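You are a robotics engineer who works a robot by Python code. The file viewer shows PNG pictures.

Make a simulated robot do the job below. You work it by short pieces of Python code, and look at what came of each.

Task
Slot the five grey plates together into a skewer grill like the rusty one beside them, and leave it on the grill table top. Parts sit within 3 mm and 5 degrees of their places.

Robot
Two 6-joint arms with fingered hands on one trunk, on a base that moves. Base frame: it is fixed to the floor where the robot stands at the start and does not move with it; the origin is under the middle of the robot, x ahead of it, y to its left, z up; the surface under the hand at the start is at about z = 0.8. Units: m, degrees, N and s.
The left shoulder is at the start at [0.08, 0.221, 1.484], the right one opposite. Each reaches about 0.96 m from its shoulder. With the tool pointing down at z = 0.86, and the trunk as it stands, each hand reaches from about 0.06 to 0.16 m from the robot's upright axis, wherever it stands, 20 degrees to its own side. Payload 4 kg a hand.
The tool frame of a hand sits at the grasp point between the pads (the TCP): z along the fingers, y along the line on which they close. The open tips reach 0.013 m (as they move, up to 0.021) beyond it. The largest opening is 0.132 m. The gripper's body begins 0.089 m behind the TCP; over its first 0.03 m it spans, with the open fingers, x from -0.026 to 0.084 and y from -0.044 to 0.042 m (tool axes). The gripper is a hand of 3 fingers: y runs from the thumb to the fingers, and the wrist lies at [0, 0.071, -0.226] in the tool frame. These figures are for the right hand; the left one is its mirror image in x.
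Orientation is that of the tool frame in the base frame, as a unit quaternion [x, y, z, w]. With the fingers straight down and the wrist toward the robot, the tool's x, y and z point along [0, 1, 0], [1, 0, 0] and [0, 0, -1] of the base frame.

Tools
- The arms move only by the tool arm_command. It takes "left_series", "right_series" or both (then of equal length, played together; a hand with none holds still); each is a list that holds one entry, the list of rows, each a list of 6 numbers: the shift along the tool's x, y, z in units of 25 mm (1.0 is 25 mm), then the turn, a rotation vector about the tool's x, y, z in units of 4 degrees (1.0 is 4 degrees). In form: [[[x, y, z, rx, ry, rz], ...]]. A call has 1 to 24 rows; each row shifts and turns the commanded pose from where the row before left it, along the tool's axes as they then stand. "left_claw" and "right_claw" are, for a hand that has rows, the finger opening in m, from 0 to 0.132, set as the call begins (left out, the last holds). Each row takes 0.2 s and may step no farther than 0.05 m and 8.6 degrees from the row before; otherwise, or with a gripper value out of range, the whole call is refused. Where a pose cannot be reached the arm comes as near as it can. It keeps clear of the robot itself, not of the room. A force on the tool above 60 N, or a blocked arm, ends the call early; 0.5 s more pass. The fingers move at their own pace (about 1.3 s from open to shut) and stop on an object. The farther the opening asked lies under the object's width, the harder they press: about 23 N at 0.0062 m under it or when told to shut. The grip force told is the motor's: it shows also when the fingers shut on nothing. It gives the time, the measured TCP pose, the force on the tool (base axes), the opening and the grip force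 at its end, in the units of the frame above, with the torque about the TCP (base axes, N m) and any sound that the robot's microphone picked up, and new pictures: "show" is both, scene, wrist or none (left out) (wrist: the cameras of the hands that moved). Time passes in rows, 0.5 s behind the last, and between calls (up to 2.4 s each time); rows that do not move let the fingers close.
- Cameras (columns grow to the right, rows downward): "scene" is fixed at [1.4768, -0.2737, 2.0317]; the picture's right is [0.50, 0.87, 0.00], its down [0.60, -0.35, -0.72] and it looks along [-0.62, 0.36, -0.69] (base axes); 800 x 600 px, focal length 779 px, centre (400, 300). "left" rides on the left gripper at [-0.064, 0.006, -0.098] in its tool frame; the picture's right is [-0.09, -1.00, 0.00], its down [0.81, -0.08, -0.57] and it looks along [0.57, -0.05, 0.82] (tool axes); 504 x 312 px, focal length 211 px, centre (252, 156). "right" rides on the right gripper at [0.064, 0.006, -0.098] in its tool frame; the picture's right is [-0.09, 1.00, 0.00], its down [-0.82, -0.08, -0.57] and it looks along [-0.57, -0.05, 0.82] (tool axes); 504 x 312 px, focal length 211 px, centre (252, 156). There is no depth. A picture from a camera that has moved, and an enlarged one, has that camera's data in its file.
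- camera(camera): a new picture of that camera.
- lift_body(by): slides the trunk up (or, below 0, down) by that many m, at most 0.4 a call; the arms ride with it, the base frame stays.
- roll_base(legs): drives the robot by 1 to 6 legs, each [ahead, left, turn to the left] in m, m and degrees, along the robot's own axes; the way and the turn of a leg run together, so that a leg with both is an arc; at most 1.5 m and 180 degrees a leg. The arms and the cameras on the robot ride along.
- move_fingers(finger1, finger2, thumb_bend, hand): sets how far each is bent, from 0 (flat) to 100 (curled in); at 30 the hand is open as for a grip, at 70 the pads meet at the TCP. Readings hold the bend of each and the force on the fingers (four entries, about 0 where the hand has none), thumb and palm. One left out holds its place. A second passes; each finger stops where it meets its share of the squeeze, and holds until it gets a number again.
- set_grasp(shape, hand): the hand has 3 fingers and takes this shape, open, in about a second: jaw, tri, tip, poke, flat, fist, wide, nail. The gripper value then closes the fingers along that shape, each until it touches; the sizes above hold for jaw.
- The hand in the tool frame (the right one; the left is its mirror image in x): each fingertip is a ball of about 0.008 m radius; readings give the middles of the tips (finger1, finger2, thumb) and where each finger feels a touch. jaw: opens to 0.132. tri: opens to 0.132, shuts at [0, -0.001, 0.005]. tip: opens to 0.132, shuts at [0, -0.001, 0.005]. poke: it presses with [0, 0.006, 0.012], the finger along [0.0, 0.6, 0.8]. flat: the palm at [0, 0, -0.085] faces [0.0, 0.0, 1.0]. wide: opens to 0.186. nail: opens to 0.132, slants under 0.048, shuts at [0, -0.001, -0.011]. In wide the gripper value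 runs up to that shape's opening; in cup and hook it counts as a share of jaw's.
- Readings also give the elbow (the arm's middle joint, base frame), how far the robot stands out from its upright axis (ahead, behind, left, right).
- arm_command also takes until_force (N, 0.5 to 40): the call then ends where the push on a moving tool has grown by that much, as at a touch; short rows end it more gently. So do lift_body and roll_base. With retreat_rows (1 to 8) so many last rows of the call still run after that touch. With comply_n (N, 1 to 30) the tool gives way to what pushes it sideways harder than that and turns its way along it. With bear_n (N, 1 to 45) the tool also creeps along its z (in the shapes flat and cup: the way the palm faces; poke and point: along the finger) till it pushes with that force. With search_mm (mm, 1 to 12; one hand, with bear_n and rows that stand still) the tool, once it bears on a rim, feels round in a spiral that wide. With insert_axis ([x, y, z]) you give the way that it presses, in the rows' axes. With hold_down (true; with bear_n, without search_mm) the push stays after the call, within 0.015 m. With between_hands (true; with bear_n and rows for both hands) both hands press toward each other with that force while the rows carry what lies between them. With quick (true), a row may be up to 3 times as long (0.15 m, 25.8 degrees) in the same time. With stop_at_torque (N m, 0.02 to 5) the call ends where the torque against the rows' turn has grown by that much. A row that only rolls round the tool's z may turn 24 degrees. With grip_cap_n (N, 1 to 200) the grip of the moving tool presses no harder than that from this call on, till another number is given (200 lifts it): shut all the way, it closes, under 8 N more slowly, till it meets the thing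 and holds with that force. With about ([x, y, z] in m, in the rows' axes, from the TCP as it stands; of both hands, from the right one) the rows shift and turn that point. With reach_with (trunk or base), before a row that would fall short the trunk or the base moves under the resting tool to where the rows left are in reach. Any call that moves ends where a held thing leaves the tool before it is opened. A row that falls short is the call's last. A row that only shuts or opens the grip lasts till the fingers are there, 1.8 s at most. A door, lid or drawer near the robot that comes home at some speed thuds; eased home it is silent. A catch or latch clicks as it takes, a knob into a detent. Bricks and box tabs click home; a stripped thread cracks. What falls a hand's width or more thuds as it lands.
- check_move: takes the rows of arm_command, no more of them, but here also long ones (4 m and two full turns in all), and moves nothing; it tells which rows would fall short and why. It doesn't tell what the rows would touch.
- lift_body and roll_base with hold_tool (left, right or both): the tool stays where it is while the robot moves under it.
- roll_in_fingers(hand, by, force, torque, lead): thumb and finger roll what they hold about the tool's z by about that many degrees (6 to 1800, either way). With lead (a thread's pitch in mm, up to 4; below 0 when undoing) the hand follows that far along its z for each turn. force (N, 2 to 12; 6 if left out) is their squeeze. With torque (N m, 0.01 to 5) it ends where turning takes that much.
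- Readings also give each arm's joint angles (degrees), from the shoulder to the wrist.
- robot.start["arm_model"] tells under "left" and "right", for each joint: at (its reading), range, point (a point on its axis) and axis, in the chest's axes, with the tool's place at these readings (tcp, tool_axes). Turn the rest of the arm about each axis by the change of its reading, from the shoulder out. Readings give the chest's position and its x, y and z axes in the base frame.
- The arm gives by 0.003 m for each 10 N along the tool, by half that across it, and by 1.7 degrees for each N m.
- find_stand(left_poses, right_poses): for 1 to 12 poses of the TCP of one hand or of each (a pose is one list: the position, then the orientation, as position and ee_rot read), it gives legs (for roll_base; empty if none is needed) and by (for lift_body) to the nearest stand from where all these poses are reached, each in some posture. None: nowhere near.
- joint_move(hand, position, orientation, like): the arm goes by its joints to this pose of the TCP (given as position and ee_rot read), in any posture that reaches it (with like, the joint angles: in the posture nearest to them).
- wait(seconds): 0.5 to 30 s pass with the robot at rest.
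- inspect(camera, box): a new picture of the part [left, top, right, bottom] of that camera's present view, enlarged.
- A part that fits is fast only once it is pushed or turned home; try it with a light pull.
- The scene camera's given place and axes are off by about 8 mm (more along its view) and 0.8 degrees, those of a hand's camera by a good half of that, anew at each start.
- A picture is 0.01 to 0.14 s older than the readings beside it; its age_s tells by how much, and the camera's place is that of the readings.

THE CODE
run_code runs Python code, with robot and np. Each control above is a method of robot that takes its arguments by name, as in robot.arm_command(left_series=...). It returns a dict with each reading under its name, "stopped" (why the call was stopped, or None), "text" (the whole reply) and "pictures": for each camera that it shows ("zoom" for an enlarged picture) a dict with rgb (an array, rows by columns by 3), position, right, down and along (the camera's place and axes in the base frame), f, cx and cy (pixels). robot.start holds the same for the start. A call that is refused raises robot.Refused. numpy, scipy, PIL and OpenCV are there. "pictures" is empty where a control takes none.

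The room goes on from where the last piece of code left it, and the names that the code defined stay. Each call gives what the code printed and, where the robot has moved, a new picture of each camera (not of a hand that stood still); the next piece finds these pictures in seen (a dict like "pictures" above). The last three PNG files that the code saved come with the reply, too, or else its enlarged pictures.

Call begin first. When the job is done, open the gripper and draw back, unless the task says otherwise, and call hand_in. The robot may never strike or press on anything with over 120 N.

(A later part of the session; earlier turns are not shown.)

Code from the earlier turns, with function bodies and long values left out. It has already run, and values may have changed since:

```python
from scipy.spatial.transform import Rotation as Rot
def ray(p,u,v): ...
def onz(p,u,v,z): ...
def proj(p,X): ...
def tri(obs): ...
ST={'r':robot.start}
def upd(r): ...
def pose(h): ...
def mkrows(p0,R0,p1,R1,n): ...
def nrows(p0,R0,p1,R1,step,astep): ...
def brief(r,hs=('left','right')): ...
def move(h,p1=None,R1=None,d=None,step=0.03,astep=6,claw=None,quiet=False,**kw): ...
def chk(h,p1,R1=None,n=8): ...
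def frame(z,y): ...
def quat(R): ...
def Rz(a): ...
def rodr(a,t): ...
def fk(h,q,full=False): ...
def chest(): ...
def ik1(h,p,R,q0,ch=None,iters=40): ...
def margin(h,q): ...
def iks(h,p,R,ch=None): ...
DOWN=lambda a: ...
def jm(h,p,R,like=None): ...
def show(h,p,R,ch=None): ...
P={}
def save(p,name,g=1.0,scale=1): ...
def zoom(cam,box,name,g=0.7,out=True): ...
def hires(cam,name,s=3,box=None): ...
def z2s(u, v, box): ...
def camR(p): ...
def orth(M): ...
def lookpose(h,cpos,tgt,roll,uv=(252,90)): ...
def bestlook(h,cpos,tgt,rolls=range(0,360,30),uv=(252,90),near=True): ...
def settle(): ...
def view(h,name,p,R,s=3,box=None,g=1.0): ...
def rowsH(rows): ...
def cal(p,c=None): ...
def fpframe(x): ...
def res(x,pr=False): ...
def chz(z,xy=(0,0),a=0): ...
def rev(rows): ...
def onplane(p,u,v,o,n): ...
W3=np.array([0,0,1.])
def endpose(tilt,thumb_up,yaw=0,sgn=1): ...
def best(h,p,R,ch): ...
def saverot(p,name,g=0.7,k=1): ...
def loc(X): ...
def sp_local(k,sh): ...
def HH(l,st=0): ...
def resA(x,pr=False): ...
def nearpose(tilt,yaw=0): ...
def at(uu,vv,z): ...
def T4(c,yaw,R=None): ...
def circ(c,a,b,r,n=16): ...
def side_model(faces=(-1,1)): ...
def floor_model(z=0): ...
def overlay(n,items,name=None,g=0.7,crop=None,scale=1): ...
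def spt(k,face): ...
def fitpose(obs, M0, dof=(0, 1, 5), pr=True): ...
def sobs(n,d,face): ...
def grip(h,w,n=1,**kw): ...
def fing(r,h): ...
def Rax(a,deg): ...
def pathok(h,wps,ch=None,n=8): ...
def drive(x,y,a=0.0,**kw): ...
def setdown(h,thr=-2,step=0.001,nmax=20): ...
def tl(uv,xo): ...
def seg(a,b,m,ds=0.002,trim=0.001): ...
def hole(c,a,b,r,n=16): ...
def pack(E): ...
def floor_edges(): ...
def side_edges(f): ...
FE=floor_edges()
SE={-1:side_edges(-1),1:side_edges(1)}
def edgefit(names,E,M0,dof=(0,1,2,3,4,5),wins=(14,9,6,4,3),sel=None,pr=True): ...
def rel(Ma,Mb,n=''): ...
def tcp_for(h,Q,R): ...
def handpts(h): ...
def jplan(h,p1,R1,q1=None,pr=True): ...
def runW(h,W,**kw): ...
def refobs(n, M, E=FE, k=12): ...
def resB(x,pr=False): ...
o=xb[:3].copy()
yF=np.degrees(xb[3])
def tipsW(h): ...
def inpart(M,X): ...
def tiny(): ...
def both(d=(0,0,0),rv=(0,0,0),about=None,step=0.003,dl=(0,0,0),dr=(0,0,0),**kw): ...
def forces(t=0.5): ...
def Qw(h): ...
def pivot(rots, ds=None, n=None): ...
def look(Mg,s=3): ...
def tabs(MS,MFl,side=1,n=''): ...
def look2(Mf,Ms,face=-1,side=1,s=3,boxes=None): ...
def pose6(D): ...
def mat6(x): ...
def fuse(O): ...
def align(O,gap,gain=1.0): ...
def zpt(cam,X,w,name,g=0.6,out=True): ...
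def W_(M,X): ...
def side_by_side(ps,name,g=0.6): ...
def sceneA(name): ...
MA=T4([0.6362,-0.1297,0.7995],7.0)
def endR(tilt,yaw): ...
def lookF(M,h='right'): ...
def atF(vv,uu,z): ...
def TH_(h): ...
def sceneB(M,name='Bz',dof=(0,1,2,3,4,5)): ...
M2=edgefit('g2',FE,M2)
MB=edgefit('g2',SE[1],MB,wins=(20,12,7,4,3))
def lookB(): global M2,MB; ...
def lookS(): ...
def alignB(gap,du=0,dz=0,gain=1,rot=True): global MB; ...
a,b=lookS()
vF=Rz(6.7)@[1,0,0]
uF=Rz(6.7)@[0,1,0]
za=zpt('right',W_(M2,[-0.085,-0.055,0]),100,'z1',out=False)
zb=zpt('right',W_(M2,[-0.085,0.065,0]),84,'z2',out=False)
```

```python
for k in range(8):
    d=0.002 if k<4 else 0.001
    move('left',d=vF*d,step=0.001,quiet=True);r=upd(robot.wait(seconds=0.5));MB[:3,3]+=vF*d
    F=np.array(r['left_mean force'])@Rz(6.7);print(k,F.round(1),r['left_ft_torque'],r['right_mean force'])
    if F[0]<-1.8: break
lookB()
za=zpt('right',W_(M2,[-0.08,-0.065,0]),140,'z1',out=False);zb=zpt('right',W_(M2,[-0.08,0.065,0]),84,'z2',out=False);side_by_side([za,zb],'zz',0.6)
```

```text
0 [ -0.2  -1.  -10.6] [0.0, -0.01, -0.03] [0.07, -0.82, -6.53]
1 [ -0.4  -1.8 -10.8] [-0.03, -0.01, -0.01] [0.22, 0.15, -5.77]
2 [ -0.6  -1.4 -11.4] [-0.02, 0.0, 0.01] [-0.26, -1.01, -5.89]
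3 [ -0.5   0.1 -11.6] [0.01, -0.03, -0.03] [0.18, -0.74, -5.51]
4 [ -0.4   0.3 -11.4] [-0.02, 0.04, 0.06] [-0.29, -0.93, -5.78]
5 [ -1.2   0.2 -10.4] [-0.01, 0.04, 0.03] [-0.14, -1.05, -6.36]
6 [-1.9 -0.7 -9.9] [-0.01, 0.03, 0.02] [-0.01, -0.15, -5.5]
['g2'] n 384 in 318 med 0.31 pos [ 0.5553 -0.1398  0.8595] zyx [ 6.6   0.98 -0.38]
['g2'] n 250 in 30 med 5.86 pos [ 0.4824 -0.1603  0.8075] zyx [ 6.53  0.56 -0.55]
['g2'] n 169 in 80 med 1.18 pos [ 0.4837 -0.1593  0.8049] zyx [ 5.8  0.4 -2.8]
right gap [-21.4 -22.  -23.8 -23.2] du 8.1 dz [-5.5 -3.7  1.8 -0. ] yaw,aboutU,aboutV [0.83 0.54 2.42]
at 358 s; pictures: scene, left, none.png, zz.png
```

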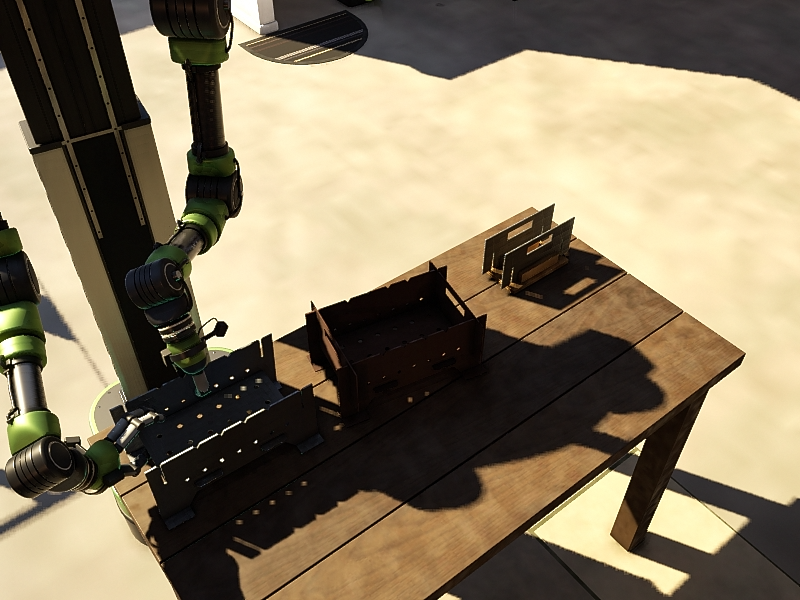

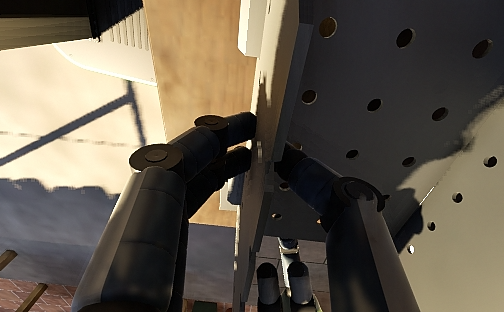

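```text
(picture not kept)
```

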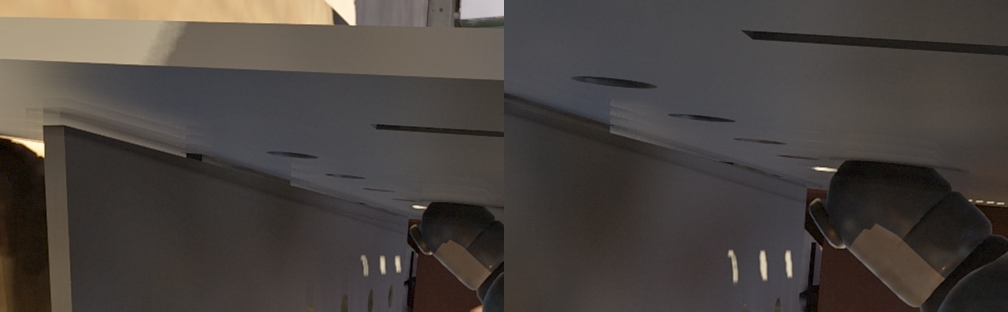

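```python
move('left',d=-vF*0.001,quiet=True)
for k in range(12):
    both([0,0,-0.001],step=0.001);r=upd(robot.wait(seconds=0.5))
    F=np.array(r['left_mean force'])@Rz(6.7);print(k,F.round(1),r['left_ft_torque'],r['right_mean force'])
    if F[2]>-1.5: break
MB=T4(W_(M2,[-0.0785,0,0])*[1,1,0]+[0,0,0.799],6.6)
hires('right','g2',3,[168,0,504,312]);M2=edgefit('g2',FE,M2,wins=(20,12,7,4,3));overlay('g2',[(floor_model(),M2),(side_model((1,)),MB)],g=0.6)
```

```text
0 [-1.   2.1 -8.2] [0.01, 0.02, -0.02] [-0.61, -1.14, -6.55]
1 [-1.5  0.6 -8.6] [0.0, -0.01, -0.03] [-0.49, -0.95, -4.69]
2 [-1.7 -0.1 -7.1] [-0.02, 0.06, 0.01] [-0.13, 1.1, -3.99]
3 [-1.8  0.1 -5. ] [0.02, 0.07, -0.01] [0.67, -0.03, -4.36]
4 [-2.4 -1.7 -4.6] [0.01, 0.04, 0.0] [0.49, 1.29, -3.63]
5 [-3.3 -2.  -2.4] [-0.01, -0.01, 0.0] [0.52, 0.67, -3.34]
6 [-3.8 -1.9  0.1] [0.0, 0.05, -0.01] [0.12, 0.59, -2.21]
['g2'] n 400 in 339 med 0.3 pos [ 0.5556 -0.1405  0.859 ] zyx [6.69 0.43 0.08]
at 366 s; pictures: scene, right, g2_ov.png
```

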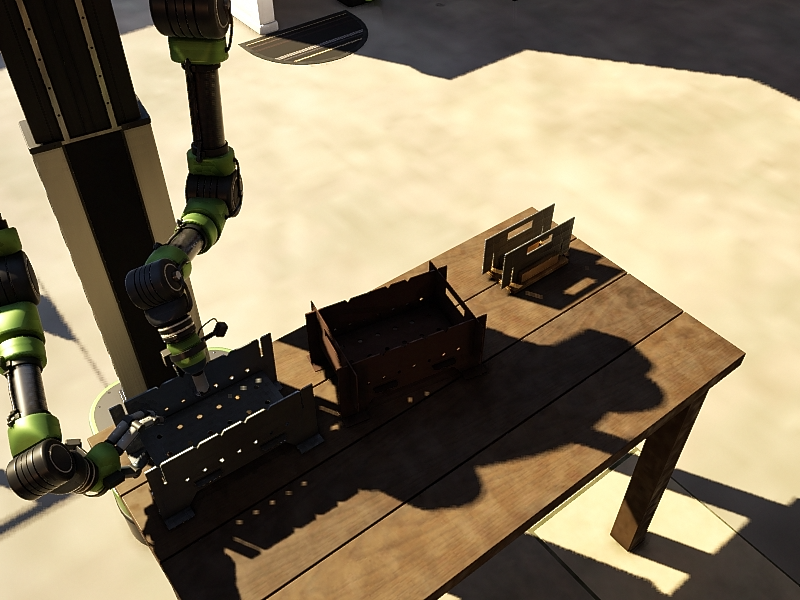

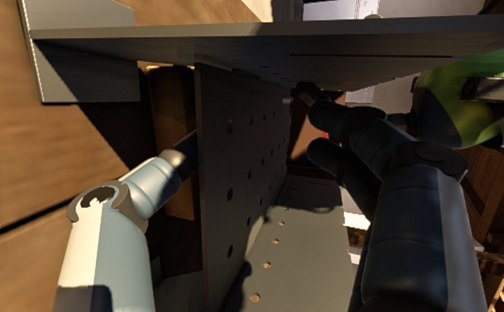

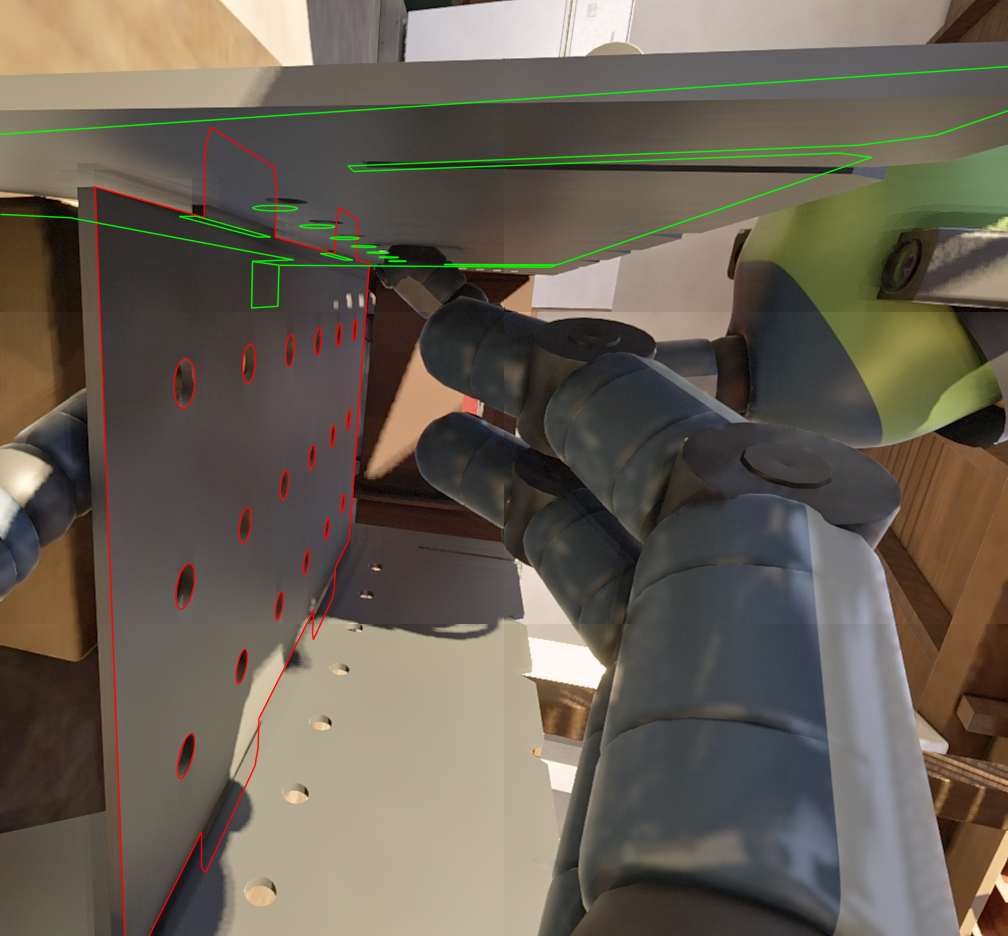

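```python
Mo=T4(o,yF)
def boxm(c0,c1):
    import itertools
    V=np.array(list(itertools.product(*zip(c0,c1))));return [np.array([V[i],V[j]]) for i in range(8) for j in range(i) if (V[i]!=V[j]).sum()==1]
BT=boxm((-0.054,-0.097,-0.033),(0.054,-0.077,-0.003))+boxm((-0.054,0.073,-0.033),(0.054,0.093,-0.003))
q=hires('right','g3',6,[84,26,252,130]);overlay('g3',[(BT,Mo),(side_model((1,)),MB)],g=0.5);save(q,'g3',0.45)
print((inpart(MB,[W_(Mo,[-0.054,s,-0.003]) for s in (-0.097,-0.077,0.073,0.093)])*1000).round(1))
```

```text
[[  -0.5 -104.3   29. ]
 [  -1.2  -84.3   29. ]
 [  -6.4   65.6   29. ]
 [  -7.1   85.6   29. ]]
at 366 s; pictures: g3_ov.png, g3.png
```

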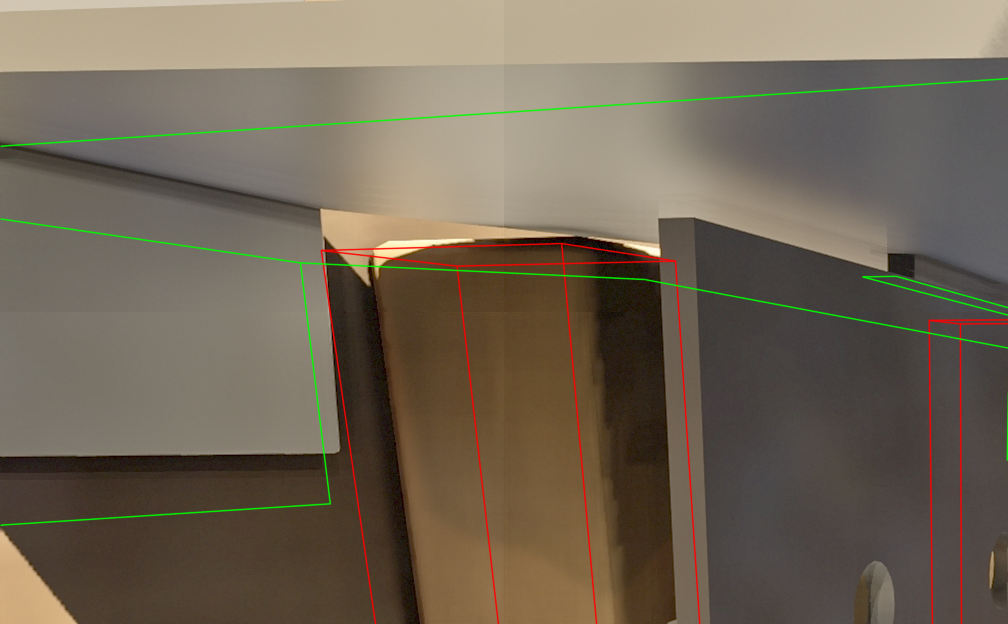

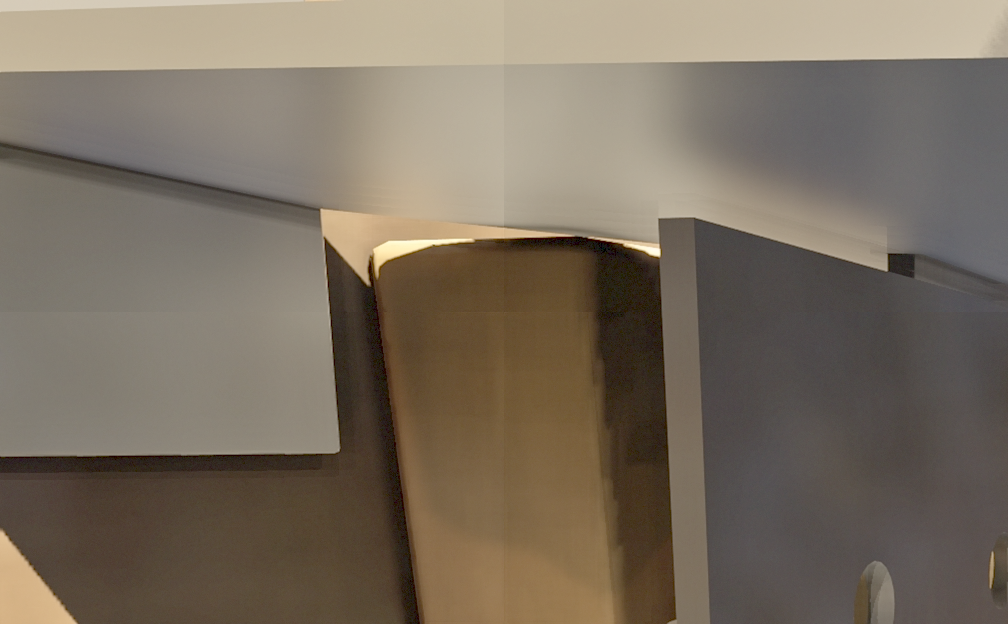

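```python
for k in range(4):
    move('left',d=-vF*0.001,quiet=True);r=upd(robot.wait(seconds=0.5));F=np.array(r['left_mean force'])@Rz(6.7);print(F.round(1))
    if F[0]>-0.3: break
grip('left',0.01);grip('left',0.04);forces(0.5)
move('left',d=[0,0,0.10],step=0.015,until_force=3)
move('right',d=[0,0,-0.007],step=0.002,quiet=True);forces(0.5)
hires('right','g2',3,[168,0,504,312]);M2=edgefit('g2',FE,M2,wins=(20,12,7,4,3));MB=T4(W_(M2,[-0.082,0,0])*[1,1,0]+[0,0,0.7995],6.6)
hires('left','g1',3,[168,0,504,312]);M1=edgefit('g1',FE,M2,wins=(20,12,7,4,3))
overlay('g1',[(floor_model(),M1),(side_model(),M1@np.linalg.inv(M2)@MB)],g=0.6)
```

```text
[-3.  -2.6 -0.2]
[-2.8 -1.1 -0.8]
[-2.5 -0.7 -1.3]
[-2.7 -0.9 -2.7]
l Fvuz [-0.   0.  -0.3] T [0.01, 0.0, 0.02] ff [0.1, 0.1, 0.1] bend [58.0, 58.0, 58.0] p [0.4748, -0.1523, 0.8963]
r Fvuz [ 0.2  0.  -3.3] T [0.01, -0.02, -0.01] ff [0.0, 0.0, 3.4] bend [50.0, 50.0, 58.0] p [0.5311, -0.2542, 0.8749]
left p [ 0.4751 -0.1513  0.9931] y [-0.989 -0.132  0.065] z [-0.068  0.02  -0.998] F [-0.1, 0.0, -0.2] T [-0.01, 0.0, 0.0] w 0.0395 gf 0.1 J [-35.7, 8.3, 0.0, 113.4, -25.0, -93.8, -145.4]
   left joints allow a turn about the tool's z of: [30.0, -40.0]
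l Fvuz [-0.2  0.1 -0.1] T [-0.03, 0.0, -0.01] ff [0.0, 0.1, 0.0] bend [58.0, 58.0, 58.0] p [0.4751, -0.1512, 0.9933]
r Fvuz [-0.2  0.2 -0.1] T [-0.02, 0.01, 0.01] ff [0.0, 0.0, 0.0] bend [50.0, 50.0, 60.0] p [0.5303, -0.256, 0.8682]
['g2'] n 394 in 340 med 0.29 pos [ 0.5554 -0.1409  0.8566] zyx [ 6.86 -0.16  0.02]
['g1'] n 281 in 227 med 0.39 pos [ 0.5557 -0.1422  0.8569] zyx [ 6.63 -0.08  0.02]
at 379 s; pictures: scene, right, left, g1_ov.png
```

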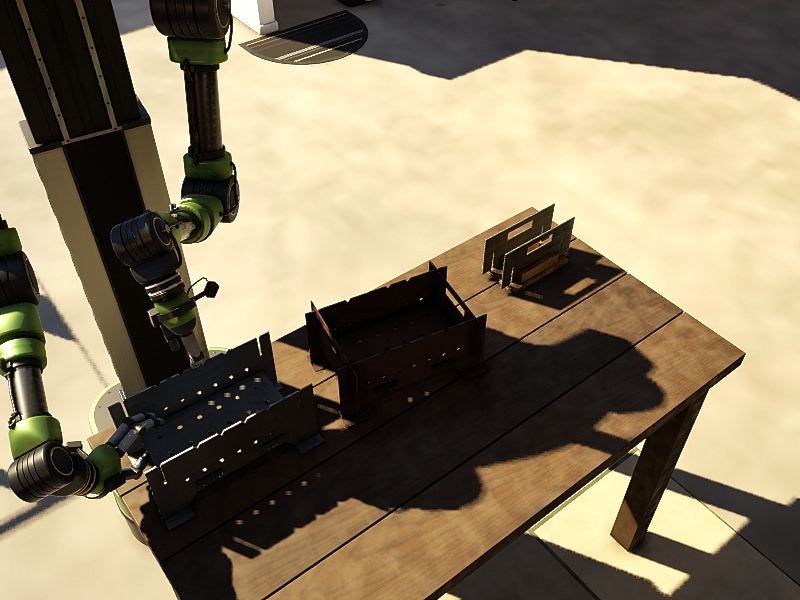

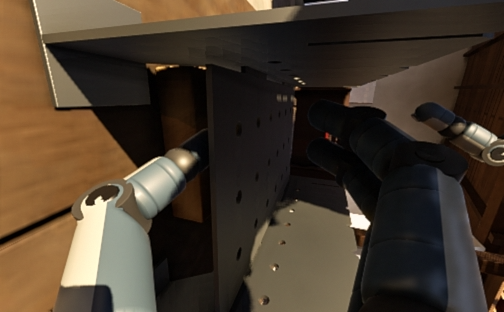

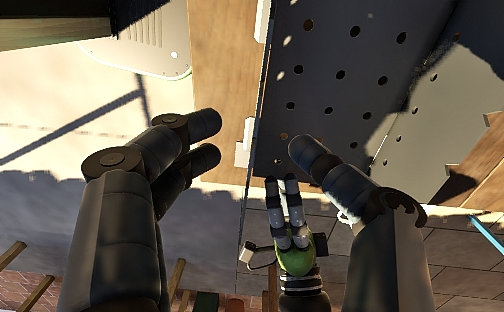

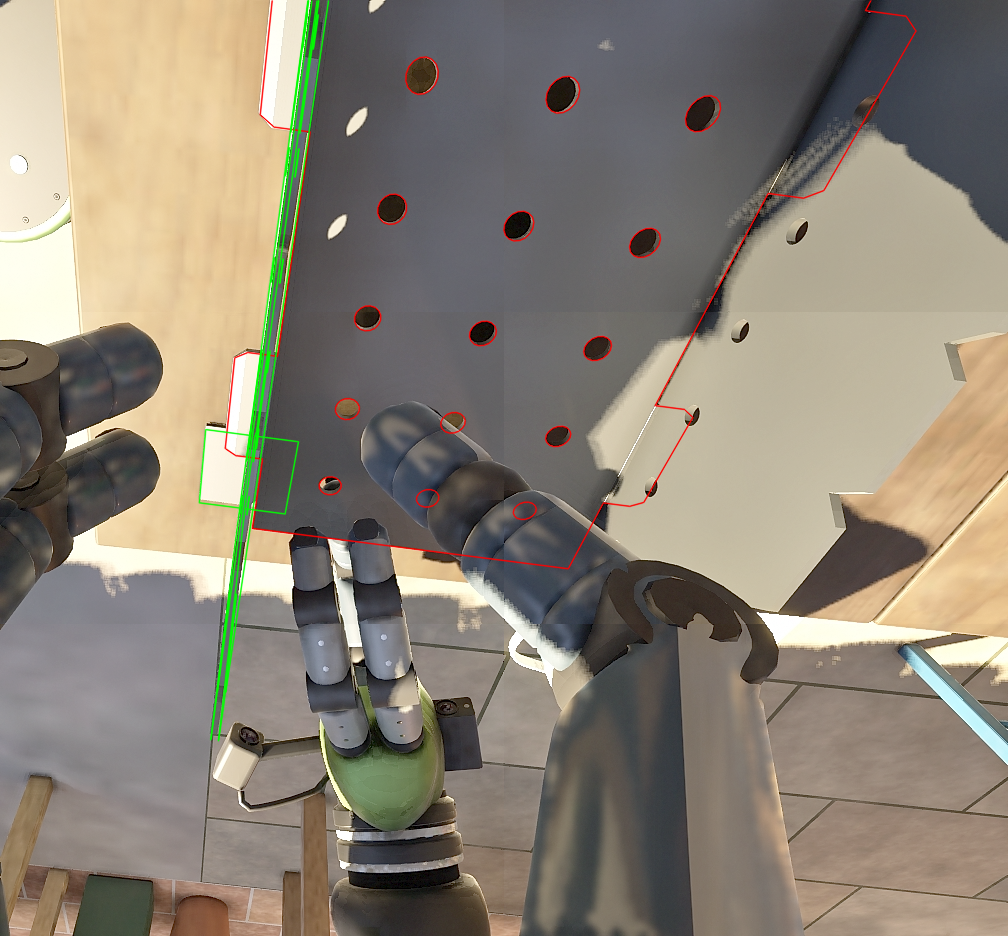

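```python
move('right',d=-uF*0.075,step=0.012,until_force=3)
wr=[(W_(M2,[0.0,-0.26,0.06]),endR(28,28))]
if pathok('right',wr): runW('right',wr)
MFf=T4(M2[:3,3],6.7)
def pushR(t): return frame(-vF*np.sin(np.radians(t))-W3*np.cos(np.radians(t)),-vF)
Rp=pushR(60)
wl=[(atF(-0.05,0,1.04),DOWN(187)),(atF(0.13,0,1.04),DOWN(187)),(atF(0.14,0,1.0),pushR(30)),(atF(0.135,0,0.92),Rp),(atF(0.125,0,0.839),Rp),(atF(0.085,0,0.839),Rp)]
pathok('left',wl)
```

```text
right p [ 0.5403 -0.3274  0.8712] y [-0.138  0.277  0.951] z [-0.43   0.848 -0.31 ] F [-0.2, 0.3, -0.4] T [-0.02, -0.01, 0.02] w 0.0498 gf 0.0 J [13.5, 32.6, 0.0, 40.2, 23.8, -94.3, -133.0]
   right joints allow a turn about the tool's z of: [20.0, -40.0]
right margins [20] q [  15.   45.    0.   31.   14.  -93. -142.]
right p [ 0.5883 -0.3998  0.9157] y [-0.269  0.378  0.886] z [-0.513  0.722 -0.464] F [-0.4, -0.5, -0.4] T [-0.02, -0.03, 0.0] w 0.0498 gf 0.1 J [15.6, 43.8, 0.0, 33.6, 13.9, -94.7, -141.9]
   right joints allow a turn about the tool's z of: [10.0, -30.0]
left margins [20, 17, 15, -1, -1, -1] q [ -14.   45.    0.   31.    6.  -93. -159.]
at 385 s; pictures: scene, right
```

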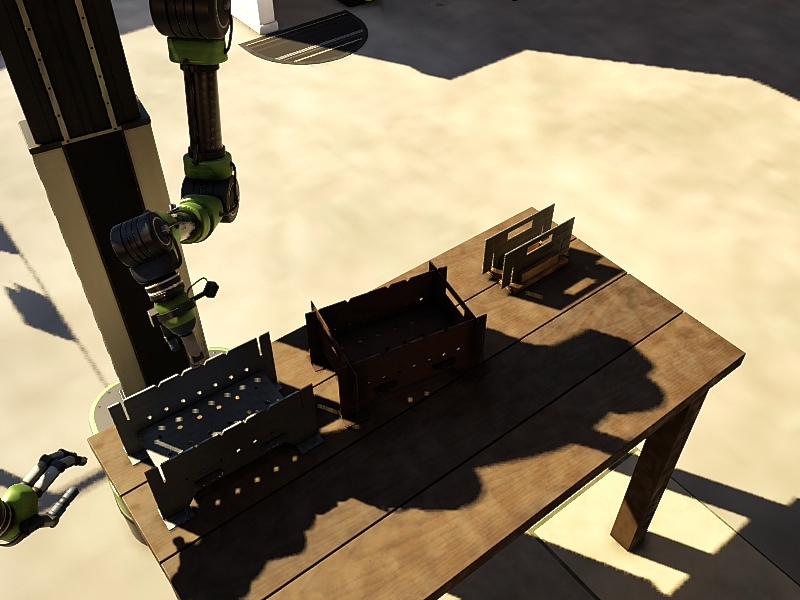

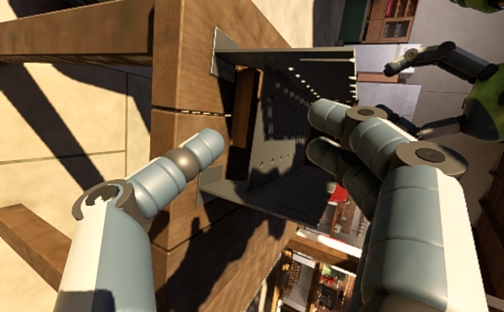

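```python
move('left',atF(-0.05,0,1.04),DOWN(187),quiet=True)
drive(0.07,-0.15)
grip('right',0.132)
wr=[(W_(M2,[0.0,-0.26,0.075]),endR(28,28))]
if pathok('right',wr): runW('right',wr)
settle()
def lookAll(pr=True):
    global M2,MB,MA
    hires('right','g2',3,[168,0,504,312]);M2=edgefit('g2',FE,M2,wins=(14,9,6,4,3))
    MB=edgefit('g2',SE[1],MB,(0,1,2),wins=(14,9));MB=edgefit('g2',SE[1],MB,wins=(7,4,3))
    MA=edgefit('g2',SE[-1],MA,(0,1,2),wins=(14,9));MA=edgefit('g2',SE[-1],MA,wins=(7,4,3))
    tabs(MB,M2,-1,'B');tabs(MA,M2,1,'A');rel(MB,MA,'B->A');tiny()
MA=T4(W_(M2,[0.0795,0,0])*[1,1,0]+[0,0,0.7985],6.9);MB=T4(W_(M2,[-0.0815,0,0])*[1,1,0]+[0,0,0.7985],6.7)
lookAll();overlay('g2',[(floor_model(),M2),(side_model((1,)),MB),(side_model((-1,)),MA)],g=0.6)
pathok('left',wl[1:])
```

```text
[0.0675, -0.1498, -0.0] None
right margins [7] q [  17.   29.    0.   62.   14. -108. -140.]
right p [ 0.5857 -0.3998  0.9307] y [-0.273  0.384  0.882] z [-0.508  0.721 -0.471] F [0.4, 0.1, -0.1] T [-0.03, 0.0, 0.0] w 0.1321 gf 0.2 J [17.1, 28.3, 0.0, 63.3, 14.0, -108.5, -139.8]
   right joints allow a turn about the tool's z of: [20.0, -40.0]
['g2'] n 396 in 320 med 0.31 pos [ 0.5555 -0.1417  0.8582] zyx [6.83 0.01 0.06]
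['g2'] n 303 in 180 med 0.72 pos [ 0.4743 -0.1525  0.7996] zyx [6.7 0.  0. ]
['g2'] n 286 in 234 med 0.42 pos [ 0.4732 -0.1487  0.799 ] zyx [ 6.49 -0.06 -0.07]
['g2'] n 294 in 179 med 0.71 pos [ 0.6354 -0.1282  0.7989] zyx [6.9 0.  0. ]
['g2'] n 274 in 246 med 0.26 pos [ 0.6351 -0.1279  0.7989] zyx [7.07 0.03 0.06]
B gap [-12.3 -12.6 -13.4 -13.1] du -3.0 dz [0.6 0.7 1.  0.9] yaw,aboutU,aboutV [0.35 0.07 0.12]
A gap [-14.4 -14.6 -15.2 -15. ] du -4.2 dz [0.9 0.9 0.9 0.9] yaw,aboutU,aboutV [-0.24 -0.01 -0.01]
B->A rel mm [163.24   2.38  -0.33] zyx [0.59 0.08 0.13]
left margins [17, 15, -1, -1, -1] q [ -16.   43.    0.   31.    7.  -91. -158.]
at 391 s; pictures: scene, right, left, none.png, g2_ov.png
```

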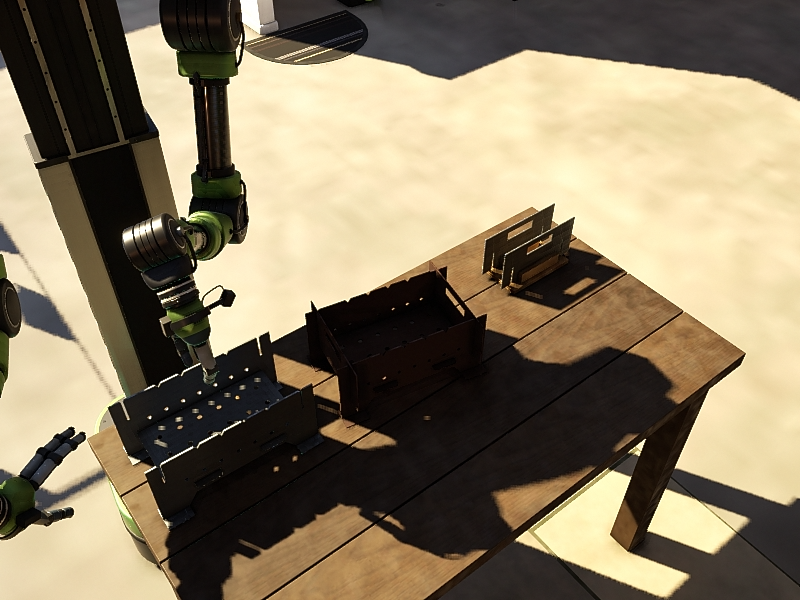

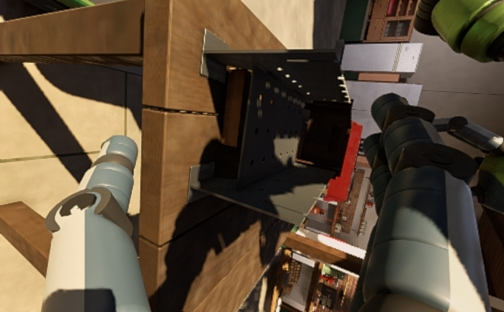

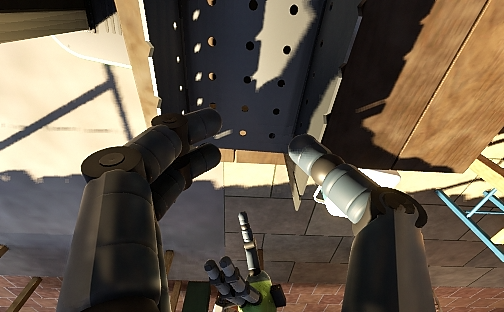

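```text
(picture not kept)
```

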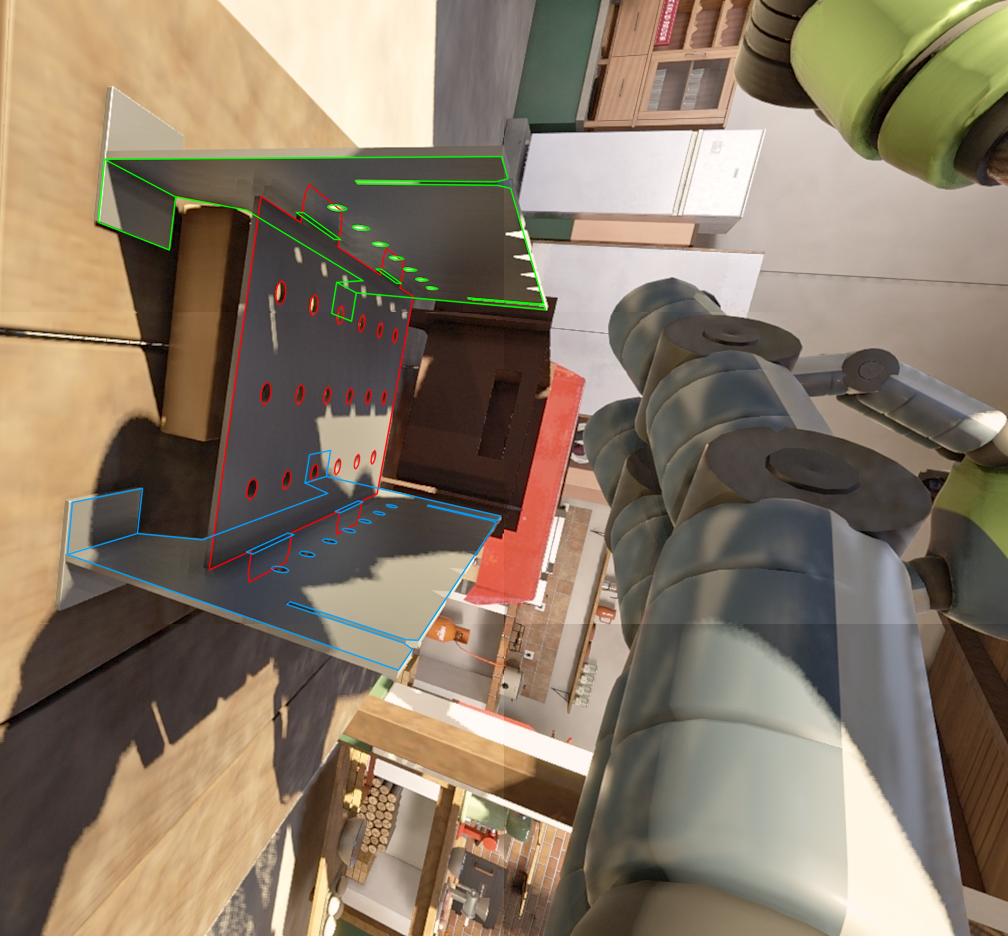

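```python
MFf=T4(M2[:3,3],6.8)
for t in (60,52):
    Rp=pushR(t)
    wl=[(atF(0.13,0,1.02),DOWN(187)),(atF(0.14,0,0.98),pushR(20)),(atF(0.13,0,0.90),pushR(40)),(atF(0.118,0,0.839),Rp),(atF(0.085,0,0.839),Rp)]
    for z in (1.44,1.40,1.36): print(t,z,end=' ');pathok('left',wl,chz(z,(0.0675,-0.15)))
```

```text
60 1.44 left margins [18, 16, -1, -1, -1] q [ -16.   43.    0.   31.    7.  -91. -158.]
60 1.4 left margins [16, 16, 15, -1, -1] q [ -16.   59.    0.    2.    7.  -79. -160.]
60 1.36 left margins [10, 15, 15, -1, -1] q [ -16.   48.    0.   31.    7.  -97. -158.]
52 1.44 left margins [18, 16, -1, -1, -1] q [ -17.   53.    0.    9.    5.  -73. -158.]
52 1.4 left margins [16, 16, 15, -1, -1] q [ -17.   60.    0.    2.    5.  -73. -158.]
52 1.36 left margins [10, 15, 15, -1, -1] q [ -17.   51.    0.   26.    5.  -87. -157.]
at 391 s; pictures: none, as the robot has not moved
```

```python
Rp=pushR(55)
wl=[(atF(0.13,0,1.02),DOWN(187)),(atF(0.14,0,0.98),pushR(20)),(atF(0.125,0,0.90),pushR(40)),(atF(0.115,0,0.839),Rp),(atF(0.085,0,0.839),Rp)]
for bx,by,z in [(0.08,-0.15,1.33),(0.08,-0.21,1.36),(0.08,-0.21,1.33),(0.09,-0.2,1.35)]:
    print(bx,by,z,end=' ');pathok('left',wl,chz(z,(bx,by)))
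    print('    right',[ (lambda q,ok:int(margin('right',q)) if ok else None)(*ik1('right',W_(M2,[0,-0.26,zz]),R_,ST['r']['right_joint angles'],chz(z,(bx,by)))) for zz,R_ in [(0.075,endR(28,28)),(0.03,endR(28,28)),(0.03,endR(40,28)),(0.0,endR(30,28))]])
```

```text
0.08 -0.15 1.33 left margins [5, 11, 11, -1, -1] q [ -17.   63.    0.    5.    6.  -81. -158.]
    right [None, None, None, None]
0.08 -0.21 1.36 left margins [9, 10, 10, -1, -1] q [ -11.   59.    0.    6.    5.  -80. -163.]
    right [None, None, 1, 4]
0.08 -0.21 1.33 left margins [4, 8, 9, -1, -1] q [   9.  124.    0.    2.  112. -103. -172.]
    right [None, None, None, None]
0.09 -0.2 1.35 left margins [6, 10, 11, -1, -1] q [   0.  124.    0.    2.   46.  -55. -172.]
    right [None, None, None, 2]
at 391 s; pictures: none, as the robot has not moved
```

```python
Rp=pushR(8)
for k in range(2): r=upd(robot.move_fingers(finger1=20,finger2=20,thumb_bend=55,hand='left'))
r=settle();Ft=np.array(r['left_fingertips'])[:2].mean(0);print(Ft)
wl=[(atF(0.11,0.0,1.03)-Rp@Ft,Rp),(atF(0.11,0.0,0.90)-Rp@Ft,Rp),(atF(0.105,0.0,0.838)-Rp@Ft,Rp)]
if pathok('left',wl+[(atF(0.075,0.0,0.838)-Rp@Ft,Rp)]):
    move('left',*wl[0],quiet=True);move('left',*wl[1],step=0.015,until_force=3);move('left',*wl[2],step=0.01,until_force=3)
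    settle();print((inpart(MA,tipsW('left'))*1000).round(1))
```

```text
[0.0001 0.0845 0.0004]
left margins [16, 16, 22, 25] q [ -20.   32.    0.   50.  -17.  -54. -146.]
left p [ 0.7458 -0.1165  0.8887] y [-0.984 -0.113  0.138] z [-0.137 -0.016 -0.99 ] F [-0.6, 0.3, -0.7] T [0.02, 0.01, -0.02] w 0.1041 gf 0.0 J [-19.0, 34.9, 0.0, 56.1, -15.0, -62.2, -150.8]
   left joints allow a turn about the tool's z of: [10.0, -50.0]
left p [ 0.748  -0.1191  0.8277] y [-0.982 -0.123  0.141] z [-0.14  -0.017 -0.99 ] F [-0.1, 0.7, 0.1] T [-0.02, 0.0, -0.02] w 0.1041 gf 0.1 J [-19.1, 38.6, 0.0, 39.1, -17.9, -49.8, -145.6]
   left joints allow a turn about the tool's z of: [10.0, -20.0]
[[ 29.2   7.2  40.1]
 [ 29.2 -17.5  40.2]
 [145.8  -4.7  19.3]]
at 405 s; pictures: scene, left
```

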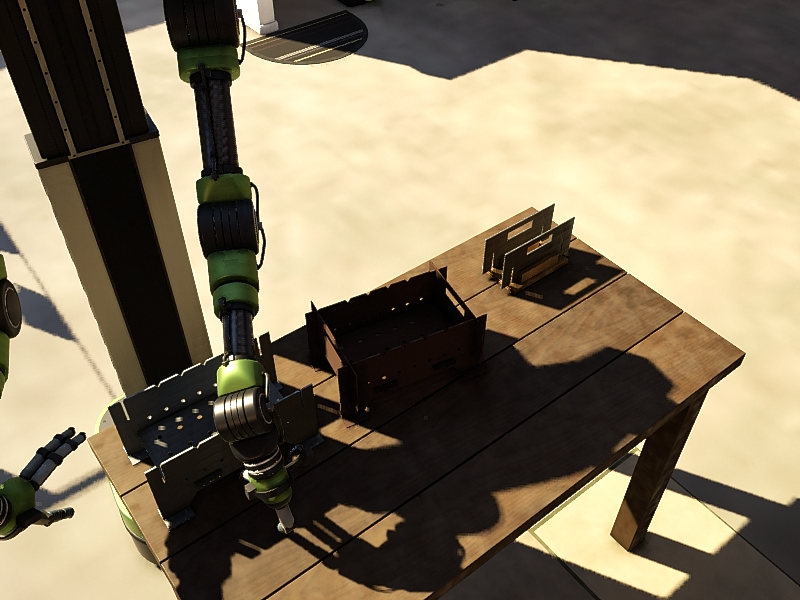

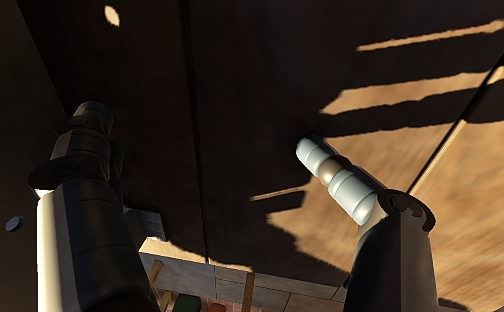

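```python
import io,contextlib
def gaps():
    with contextlib.redirect_stdout(io.StringIO()): lookAll()
    D=np.linalg.inv(MB)@MA;e=Rot.from_matrix(D[:3,:3]).as_euler('ZYX',degrees=True)
    f=lambda y,z:round(1000*(inpart(MB,W_(MA,[0,y,z]))[0]),1)
    print('   spacing slot-level R/L',f(-0.135,0.057),f(0.135,0.057),'top R/L',f(-0.135,0.15),f(0.135,0.15),'du',round(D[1,3]*1000,1),'B v',round(MB[:3,3]@vF*1000,1),'A v',round(MA[:3,3]@vF*1000,1),'lean B,A',[round(Rot.from_matrix(M[:3,:3]).as_euler('ZYX',degrees=True)[1],2) for M in (MB,MA)])
move('left',d=-vF*0.015+uF*0.004,step=0.003,quiet=True);gaps()
for k in range(6):
    move('left',d=-vF*0.002,step=0.001,quiet=True);r=upd(robot.wait(seconds=0.5));F=np.array(r['left_mean force'])@Rz(6.7);print(k,F.round(1),r['left_finger forces'][:2],r['left_bend'])
    if F[0]>1: gaps()
    if F[0]>16: break
```

```text
spacing slot-level R/L 164.9 162.0 top R/L 165.0 162.1 du 1.8 B v 452.6 A v 616.0 lean B,A [np.float64(-0.06), np.float64(-0.0)]
0 [ 0.2 -0.3  0. ] [0.0, 0.0] [20.0, 20.0, 55.0]
1 [0.6 0.3 0.1] [0.0, 0.4] [21.0, 20.0, 55.0]
2 [ 5.  -0.1  0.5] [2.1, 3.2] [20.0, 20.0, 55.0]
   spacing slot-level R/L 165.0 162.0 top R/L 165.1 162.0 du 1.8 B v 452.5 A v 616.0 lean B,A [np.float64(-0.1), np.float64(-0.06)]
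3 [5.3 0.8 0.1] [2.1, 3.9] [21.0, 21.0, 55.0]
   spacing slot-level R/L 164.0 161.1 top R/L 164.0 161.2 du 1.9 B v 452.4 A v 614.9 lean B,A [np.float64(-0.12), np.float64(-0.06)]
4 [ 5.3  0.1 -0.6] [4.7, 0.0] [22.0, 23.0, 55.0]
   spacing slot-level R/L 161.2 158.9 top R/L 161.2 158.9 du 2.2 B v 452.5 A v 612.5 lean B,A [np.float64(-0.1), np.float64(-0.07)]
5 [ 7.9  0.1 -0.4] [3.4, 4.9] [22.0, 22.0, 55.0]
   spacing slot-level R/L 161.2 158.9 top R/L 161.3 159.0 du 2.7 B v 452.5 A v 612.5 lean B,A [np.float64(-0.1), np.float64(-0.03)]
at 415 s; pictures: scene, left, none.png
```

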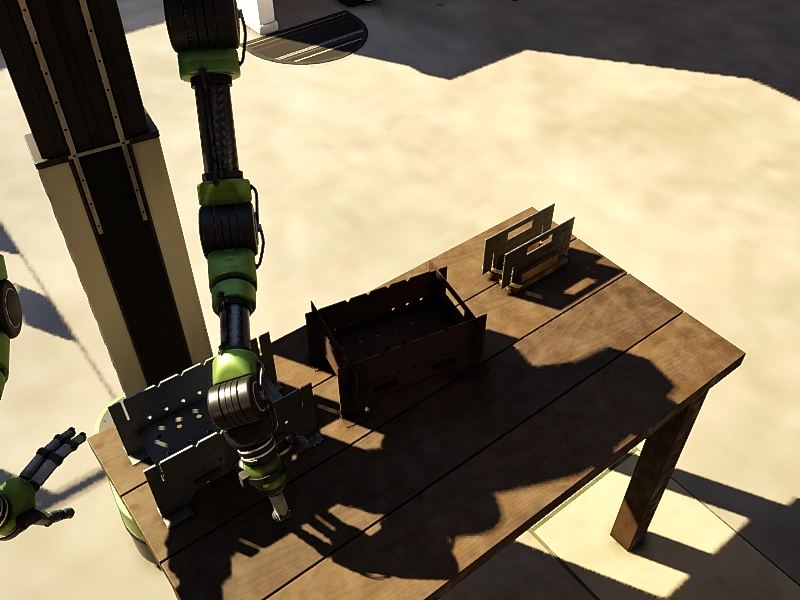

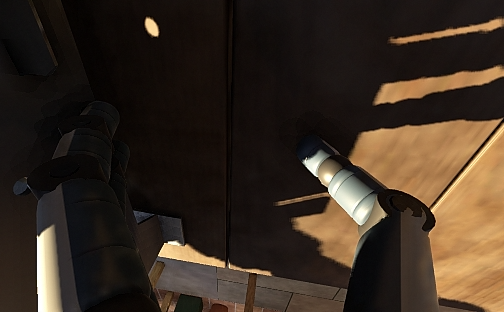

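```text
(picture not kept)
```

```python
for k in range(7):
    move('left',d=-vF*0.0015,step=0.001,quiet=True);r=upd(robot.wait(seconds=0.5));F=np.array(r['left_mean force'])@Rz(6.7);print(k,F.round(1),r['left_finger forces'][:2],r['left_bend'])
    gaps();lean=Rot.from_matrix(MB[:3,:3]).as_euler('ZYX',degrees=True)[1]
    if F[0]>18 or abs(lean)>1.0 or MB[:3,3]@vF<0.4485: break
```

```text
0 [7.6 0.7 0.7] [0.5, 6.1] [24.0, 24.0, 55.0]
   spacing slot-level R/L 158.7 158.9 top R/L 158.8 159.0 du 3.2 B v 452.6 A v 611.3 lean B,A [np.float64(-0.03), np.float64(0.04)]
1 [ 7.2 -0.1 -2.7] [5.0, 2.5] [15.0, 15.0, 55.0]
   spacing slot-level R/L 158.5 157.6 top R/L 165.2 164.3 du -37.8 B v 448.3 A v 602.6 lean B,A [np.float64(-4.21), np.float64(-0.09)]
at 418 s; pictures: scene, left, none.png
```

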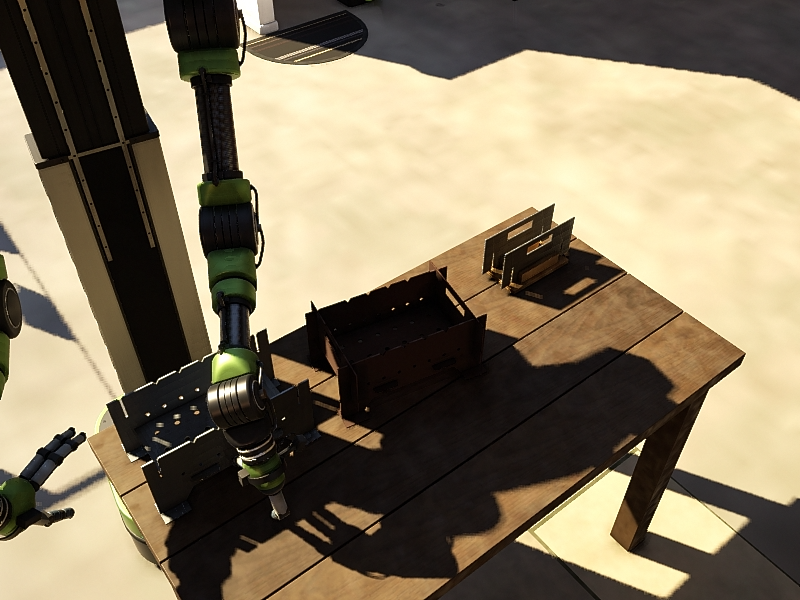

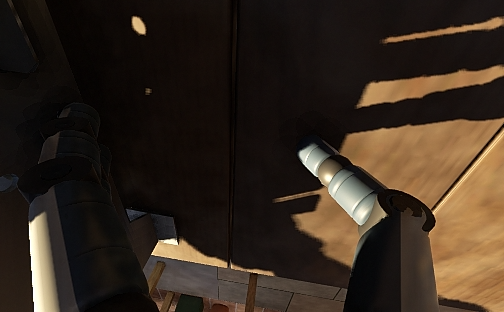

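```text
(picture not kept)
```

```python
move('left',d=vF*0.012,step=0.001,quiet=True);forces(1)
M2=T4(W_(MFf,[-0.011,0,0]),6.8);MA=T4(W_(M2,[0.0788,0.003,0])*[1,1,0]+[0,0,0.7988],6.9);MB=T4(W_(M2,[-0.0765,0.003,0])*[1,1,0]+[0,0,0.7995],6.7)@mat6(np.r_[0,0,0,0,np.radians(-3),0])
lookAll();overlay('g2',[(floor_model(),M2),(side_model((1,)),MB),(side_model((-1,)),MA)],g=0.6,crop=(0,0,700,720))
```

```text
l Fvuz [ 0.3  0.3 -0.2] T [-0.01, 0.0, 0.01] ff [0.1, 0.0, 0.1] bend [16.0, 16.0, 55.0] p [0.7223, -0.1187, 0.8289]
r Fvuz [ 0.  -0.1 -0.1] T [-0.02, -0.01, -0.01] ff [0.0, 0.0, 0.1] bend [30.0, 30.0, 30.0] p [0.5855, -0.3993, 0.9307]
['g2'] n 383 in 304 med 0.32 pos [ 0.5436 -0.1437  0.8583] zyx [ 6.95 -0.09  0.02]
['g2'] n 301 in 126 med 1.52 pos [ 0.466  -0.1418  0.7966] zyx [ 6.7 -3.   0. ]
['g2'] n 280 in 220 med 0.41 pos [ 0.4652 -0.1517  0.7992] zyx [ 7.08 -0.17 -0.13]
['g2'] n 295 in 168 med 0.59 pos [ 0.6222 -0.1296  0.7991] zyx [6.9 0.  0. ]
['g2'] n 281 in 226 med 0.3 pos [ 0.622  -0.1307  0.7993] zyx [ 6.94 -0.08 -0.04]
B gap [-16.8 -16.7 -16.3 -16.5] du -1.7 dz [0.5 0.6 0.9 0.8] yaw,aboutU,aboutV [-0.14  0.08  0.14]
A gap [-16.1 -16.1 -16.1 -16.1] du -3.5 dz [0.8 0.8 1.  0.9] yaw,aboutU,aboutV [ 0.   -0.02  0.06]
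B->A rel mm [158.26   1.44  -0.37] zyx [-0.14  0.09  0.08]
at 420 s; pictures: scene, none.png, g2_ov.png
```

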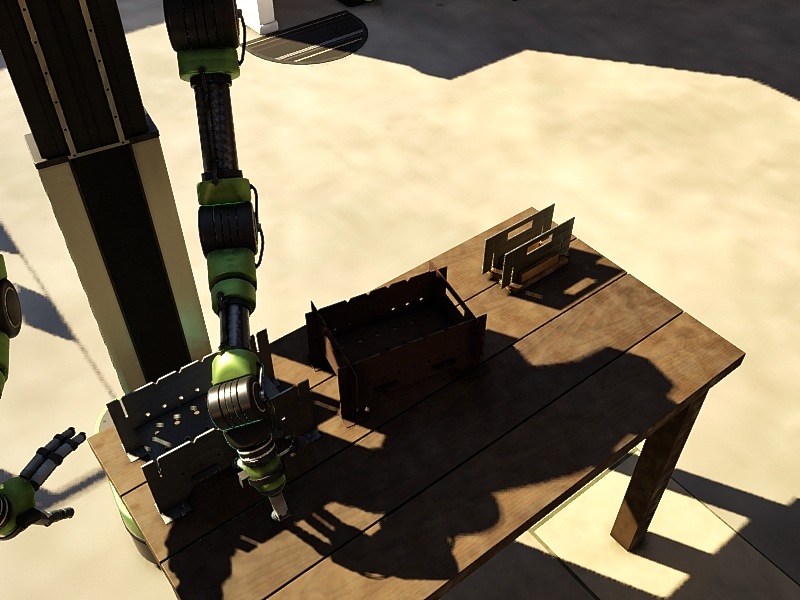

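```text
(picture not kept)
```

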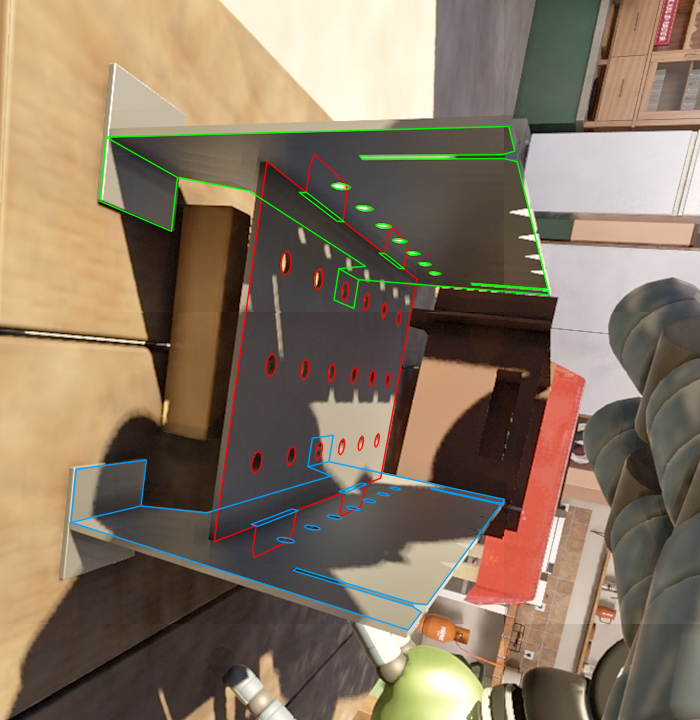

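```python
move('left',d=vF*0.02,quiet=True);move('left',d=[0,0,0.2],step=0.02,until_force=4)
grip('left',0.08)
wl=[(np.array([0.70,-0.02,1.07]),DOWN(195))]
if pathok('left',wl): runW('left',wl)
wr=[([0.55,-0.44,0.99],frame([-0.15,0.5,-0.85],[-0.45,0.75,0.4])),([0.55,-0.42,1.07],DOWN(145))]
if pathok('right',wr): runW('right',wr)
zoom('scene',[470,195,590,300],'rack',0.6);P['rack']['cam']='scene'
```

```text
left p [ 0.7414 -0.1171  1.0278] y [-0.982 -0.123  0.141] z [-0.14  -0.017 -0.99 ] F [0.1, 0.8, -0.1] T [0.0, -0.02, 0.0] w 0.1082 gf 0.1 J [-19.2, 36.6, 0.0, 76.4, -13.7, -83.8, -155.8]
   left joints allow a turn about the tool's z of: [10.0, -80.0]
left margins [13] q [ -12.   26.    0.  101.  -17.  -90. -158.]
left p [ 0.701  -0.0189  1.0704] y [-0.966 -0.258 -0.   ] z [ 0.002 -0.007 -1.   ] F [-0.8, -0.3, 0.2] T [0.0, 0.02, -0.02] w 0.0796 gf 0.2 J [-12.5, 25.4, 0.0, 102.0, -17.0, -90.3, -158.2]
   left joints allow a turn about the tool's z of: [10.0, -60.0]
right margins [4, 6] q [   1.    7.    0.  130.  -21. -101. -157.]
Traceback (most recent call last):
  File "code93", line 7, in <module>
    if pathok('right',wr): runW('right',wr)
                           ~~~~^^^^^^^^^^^^
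  File "code52", line 22, in runW
    rows+=mkrows(p0,R0,p,R,nrows(p0,R0,p,R,0.045,8));p0,R0=p,R
                           ~~~~~^^^^^^^^^^^^^^^^^^^
  File "code4", line 15, in nrows
    return max(1,int(np.ceil(np.linalg.norm(p1-p0)/step-1e-6)),int(np.ceil(a/astep-1e-6)))
                                            ~~^~~
TypeError: unsupported operand type(s) for -: 'list' and 'list'
at 433 s; pictures: scene, left
```

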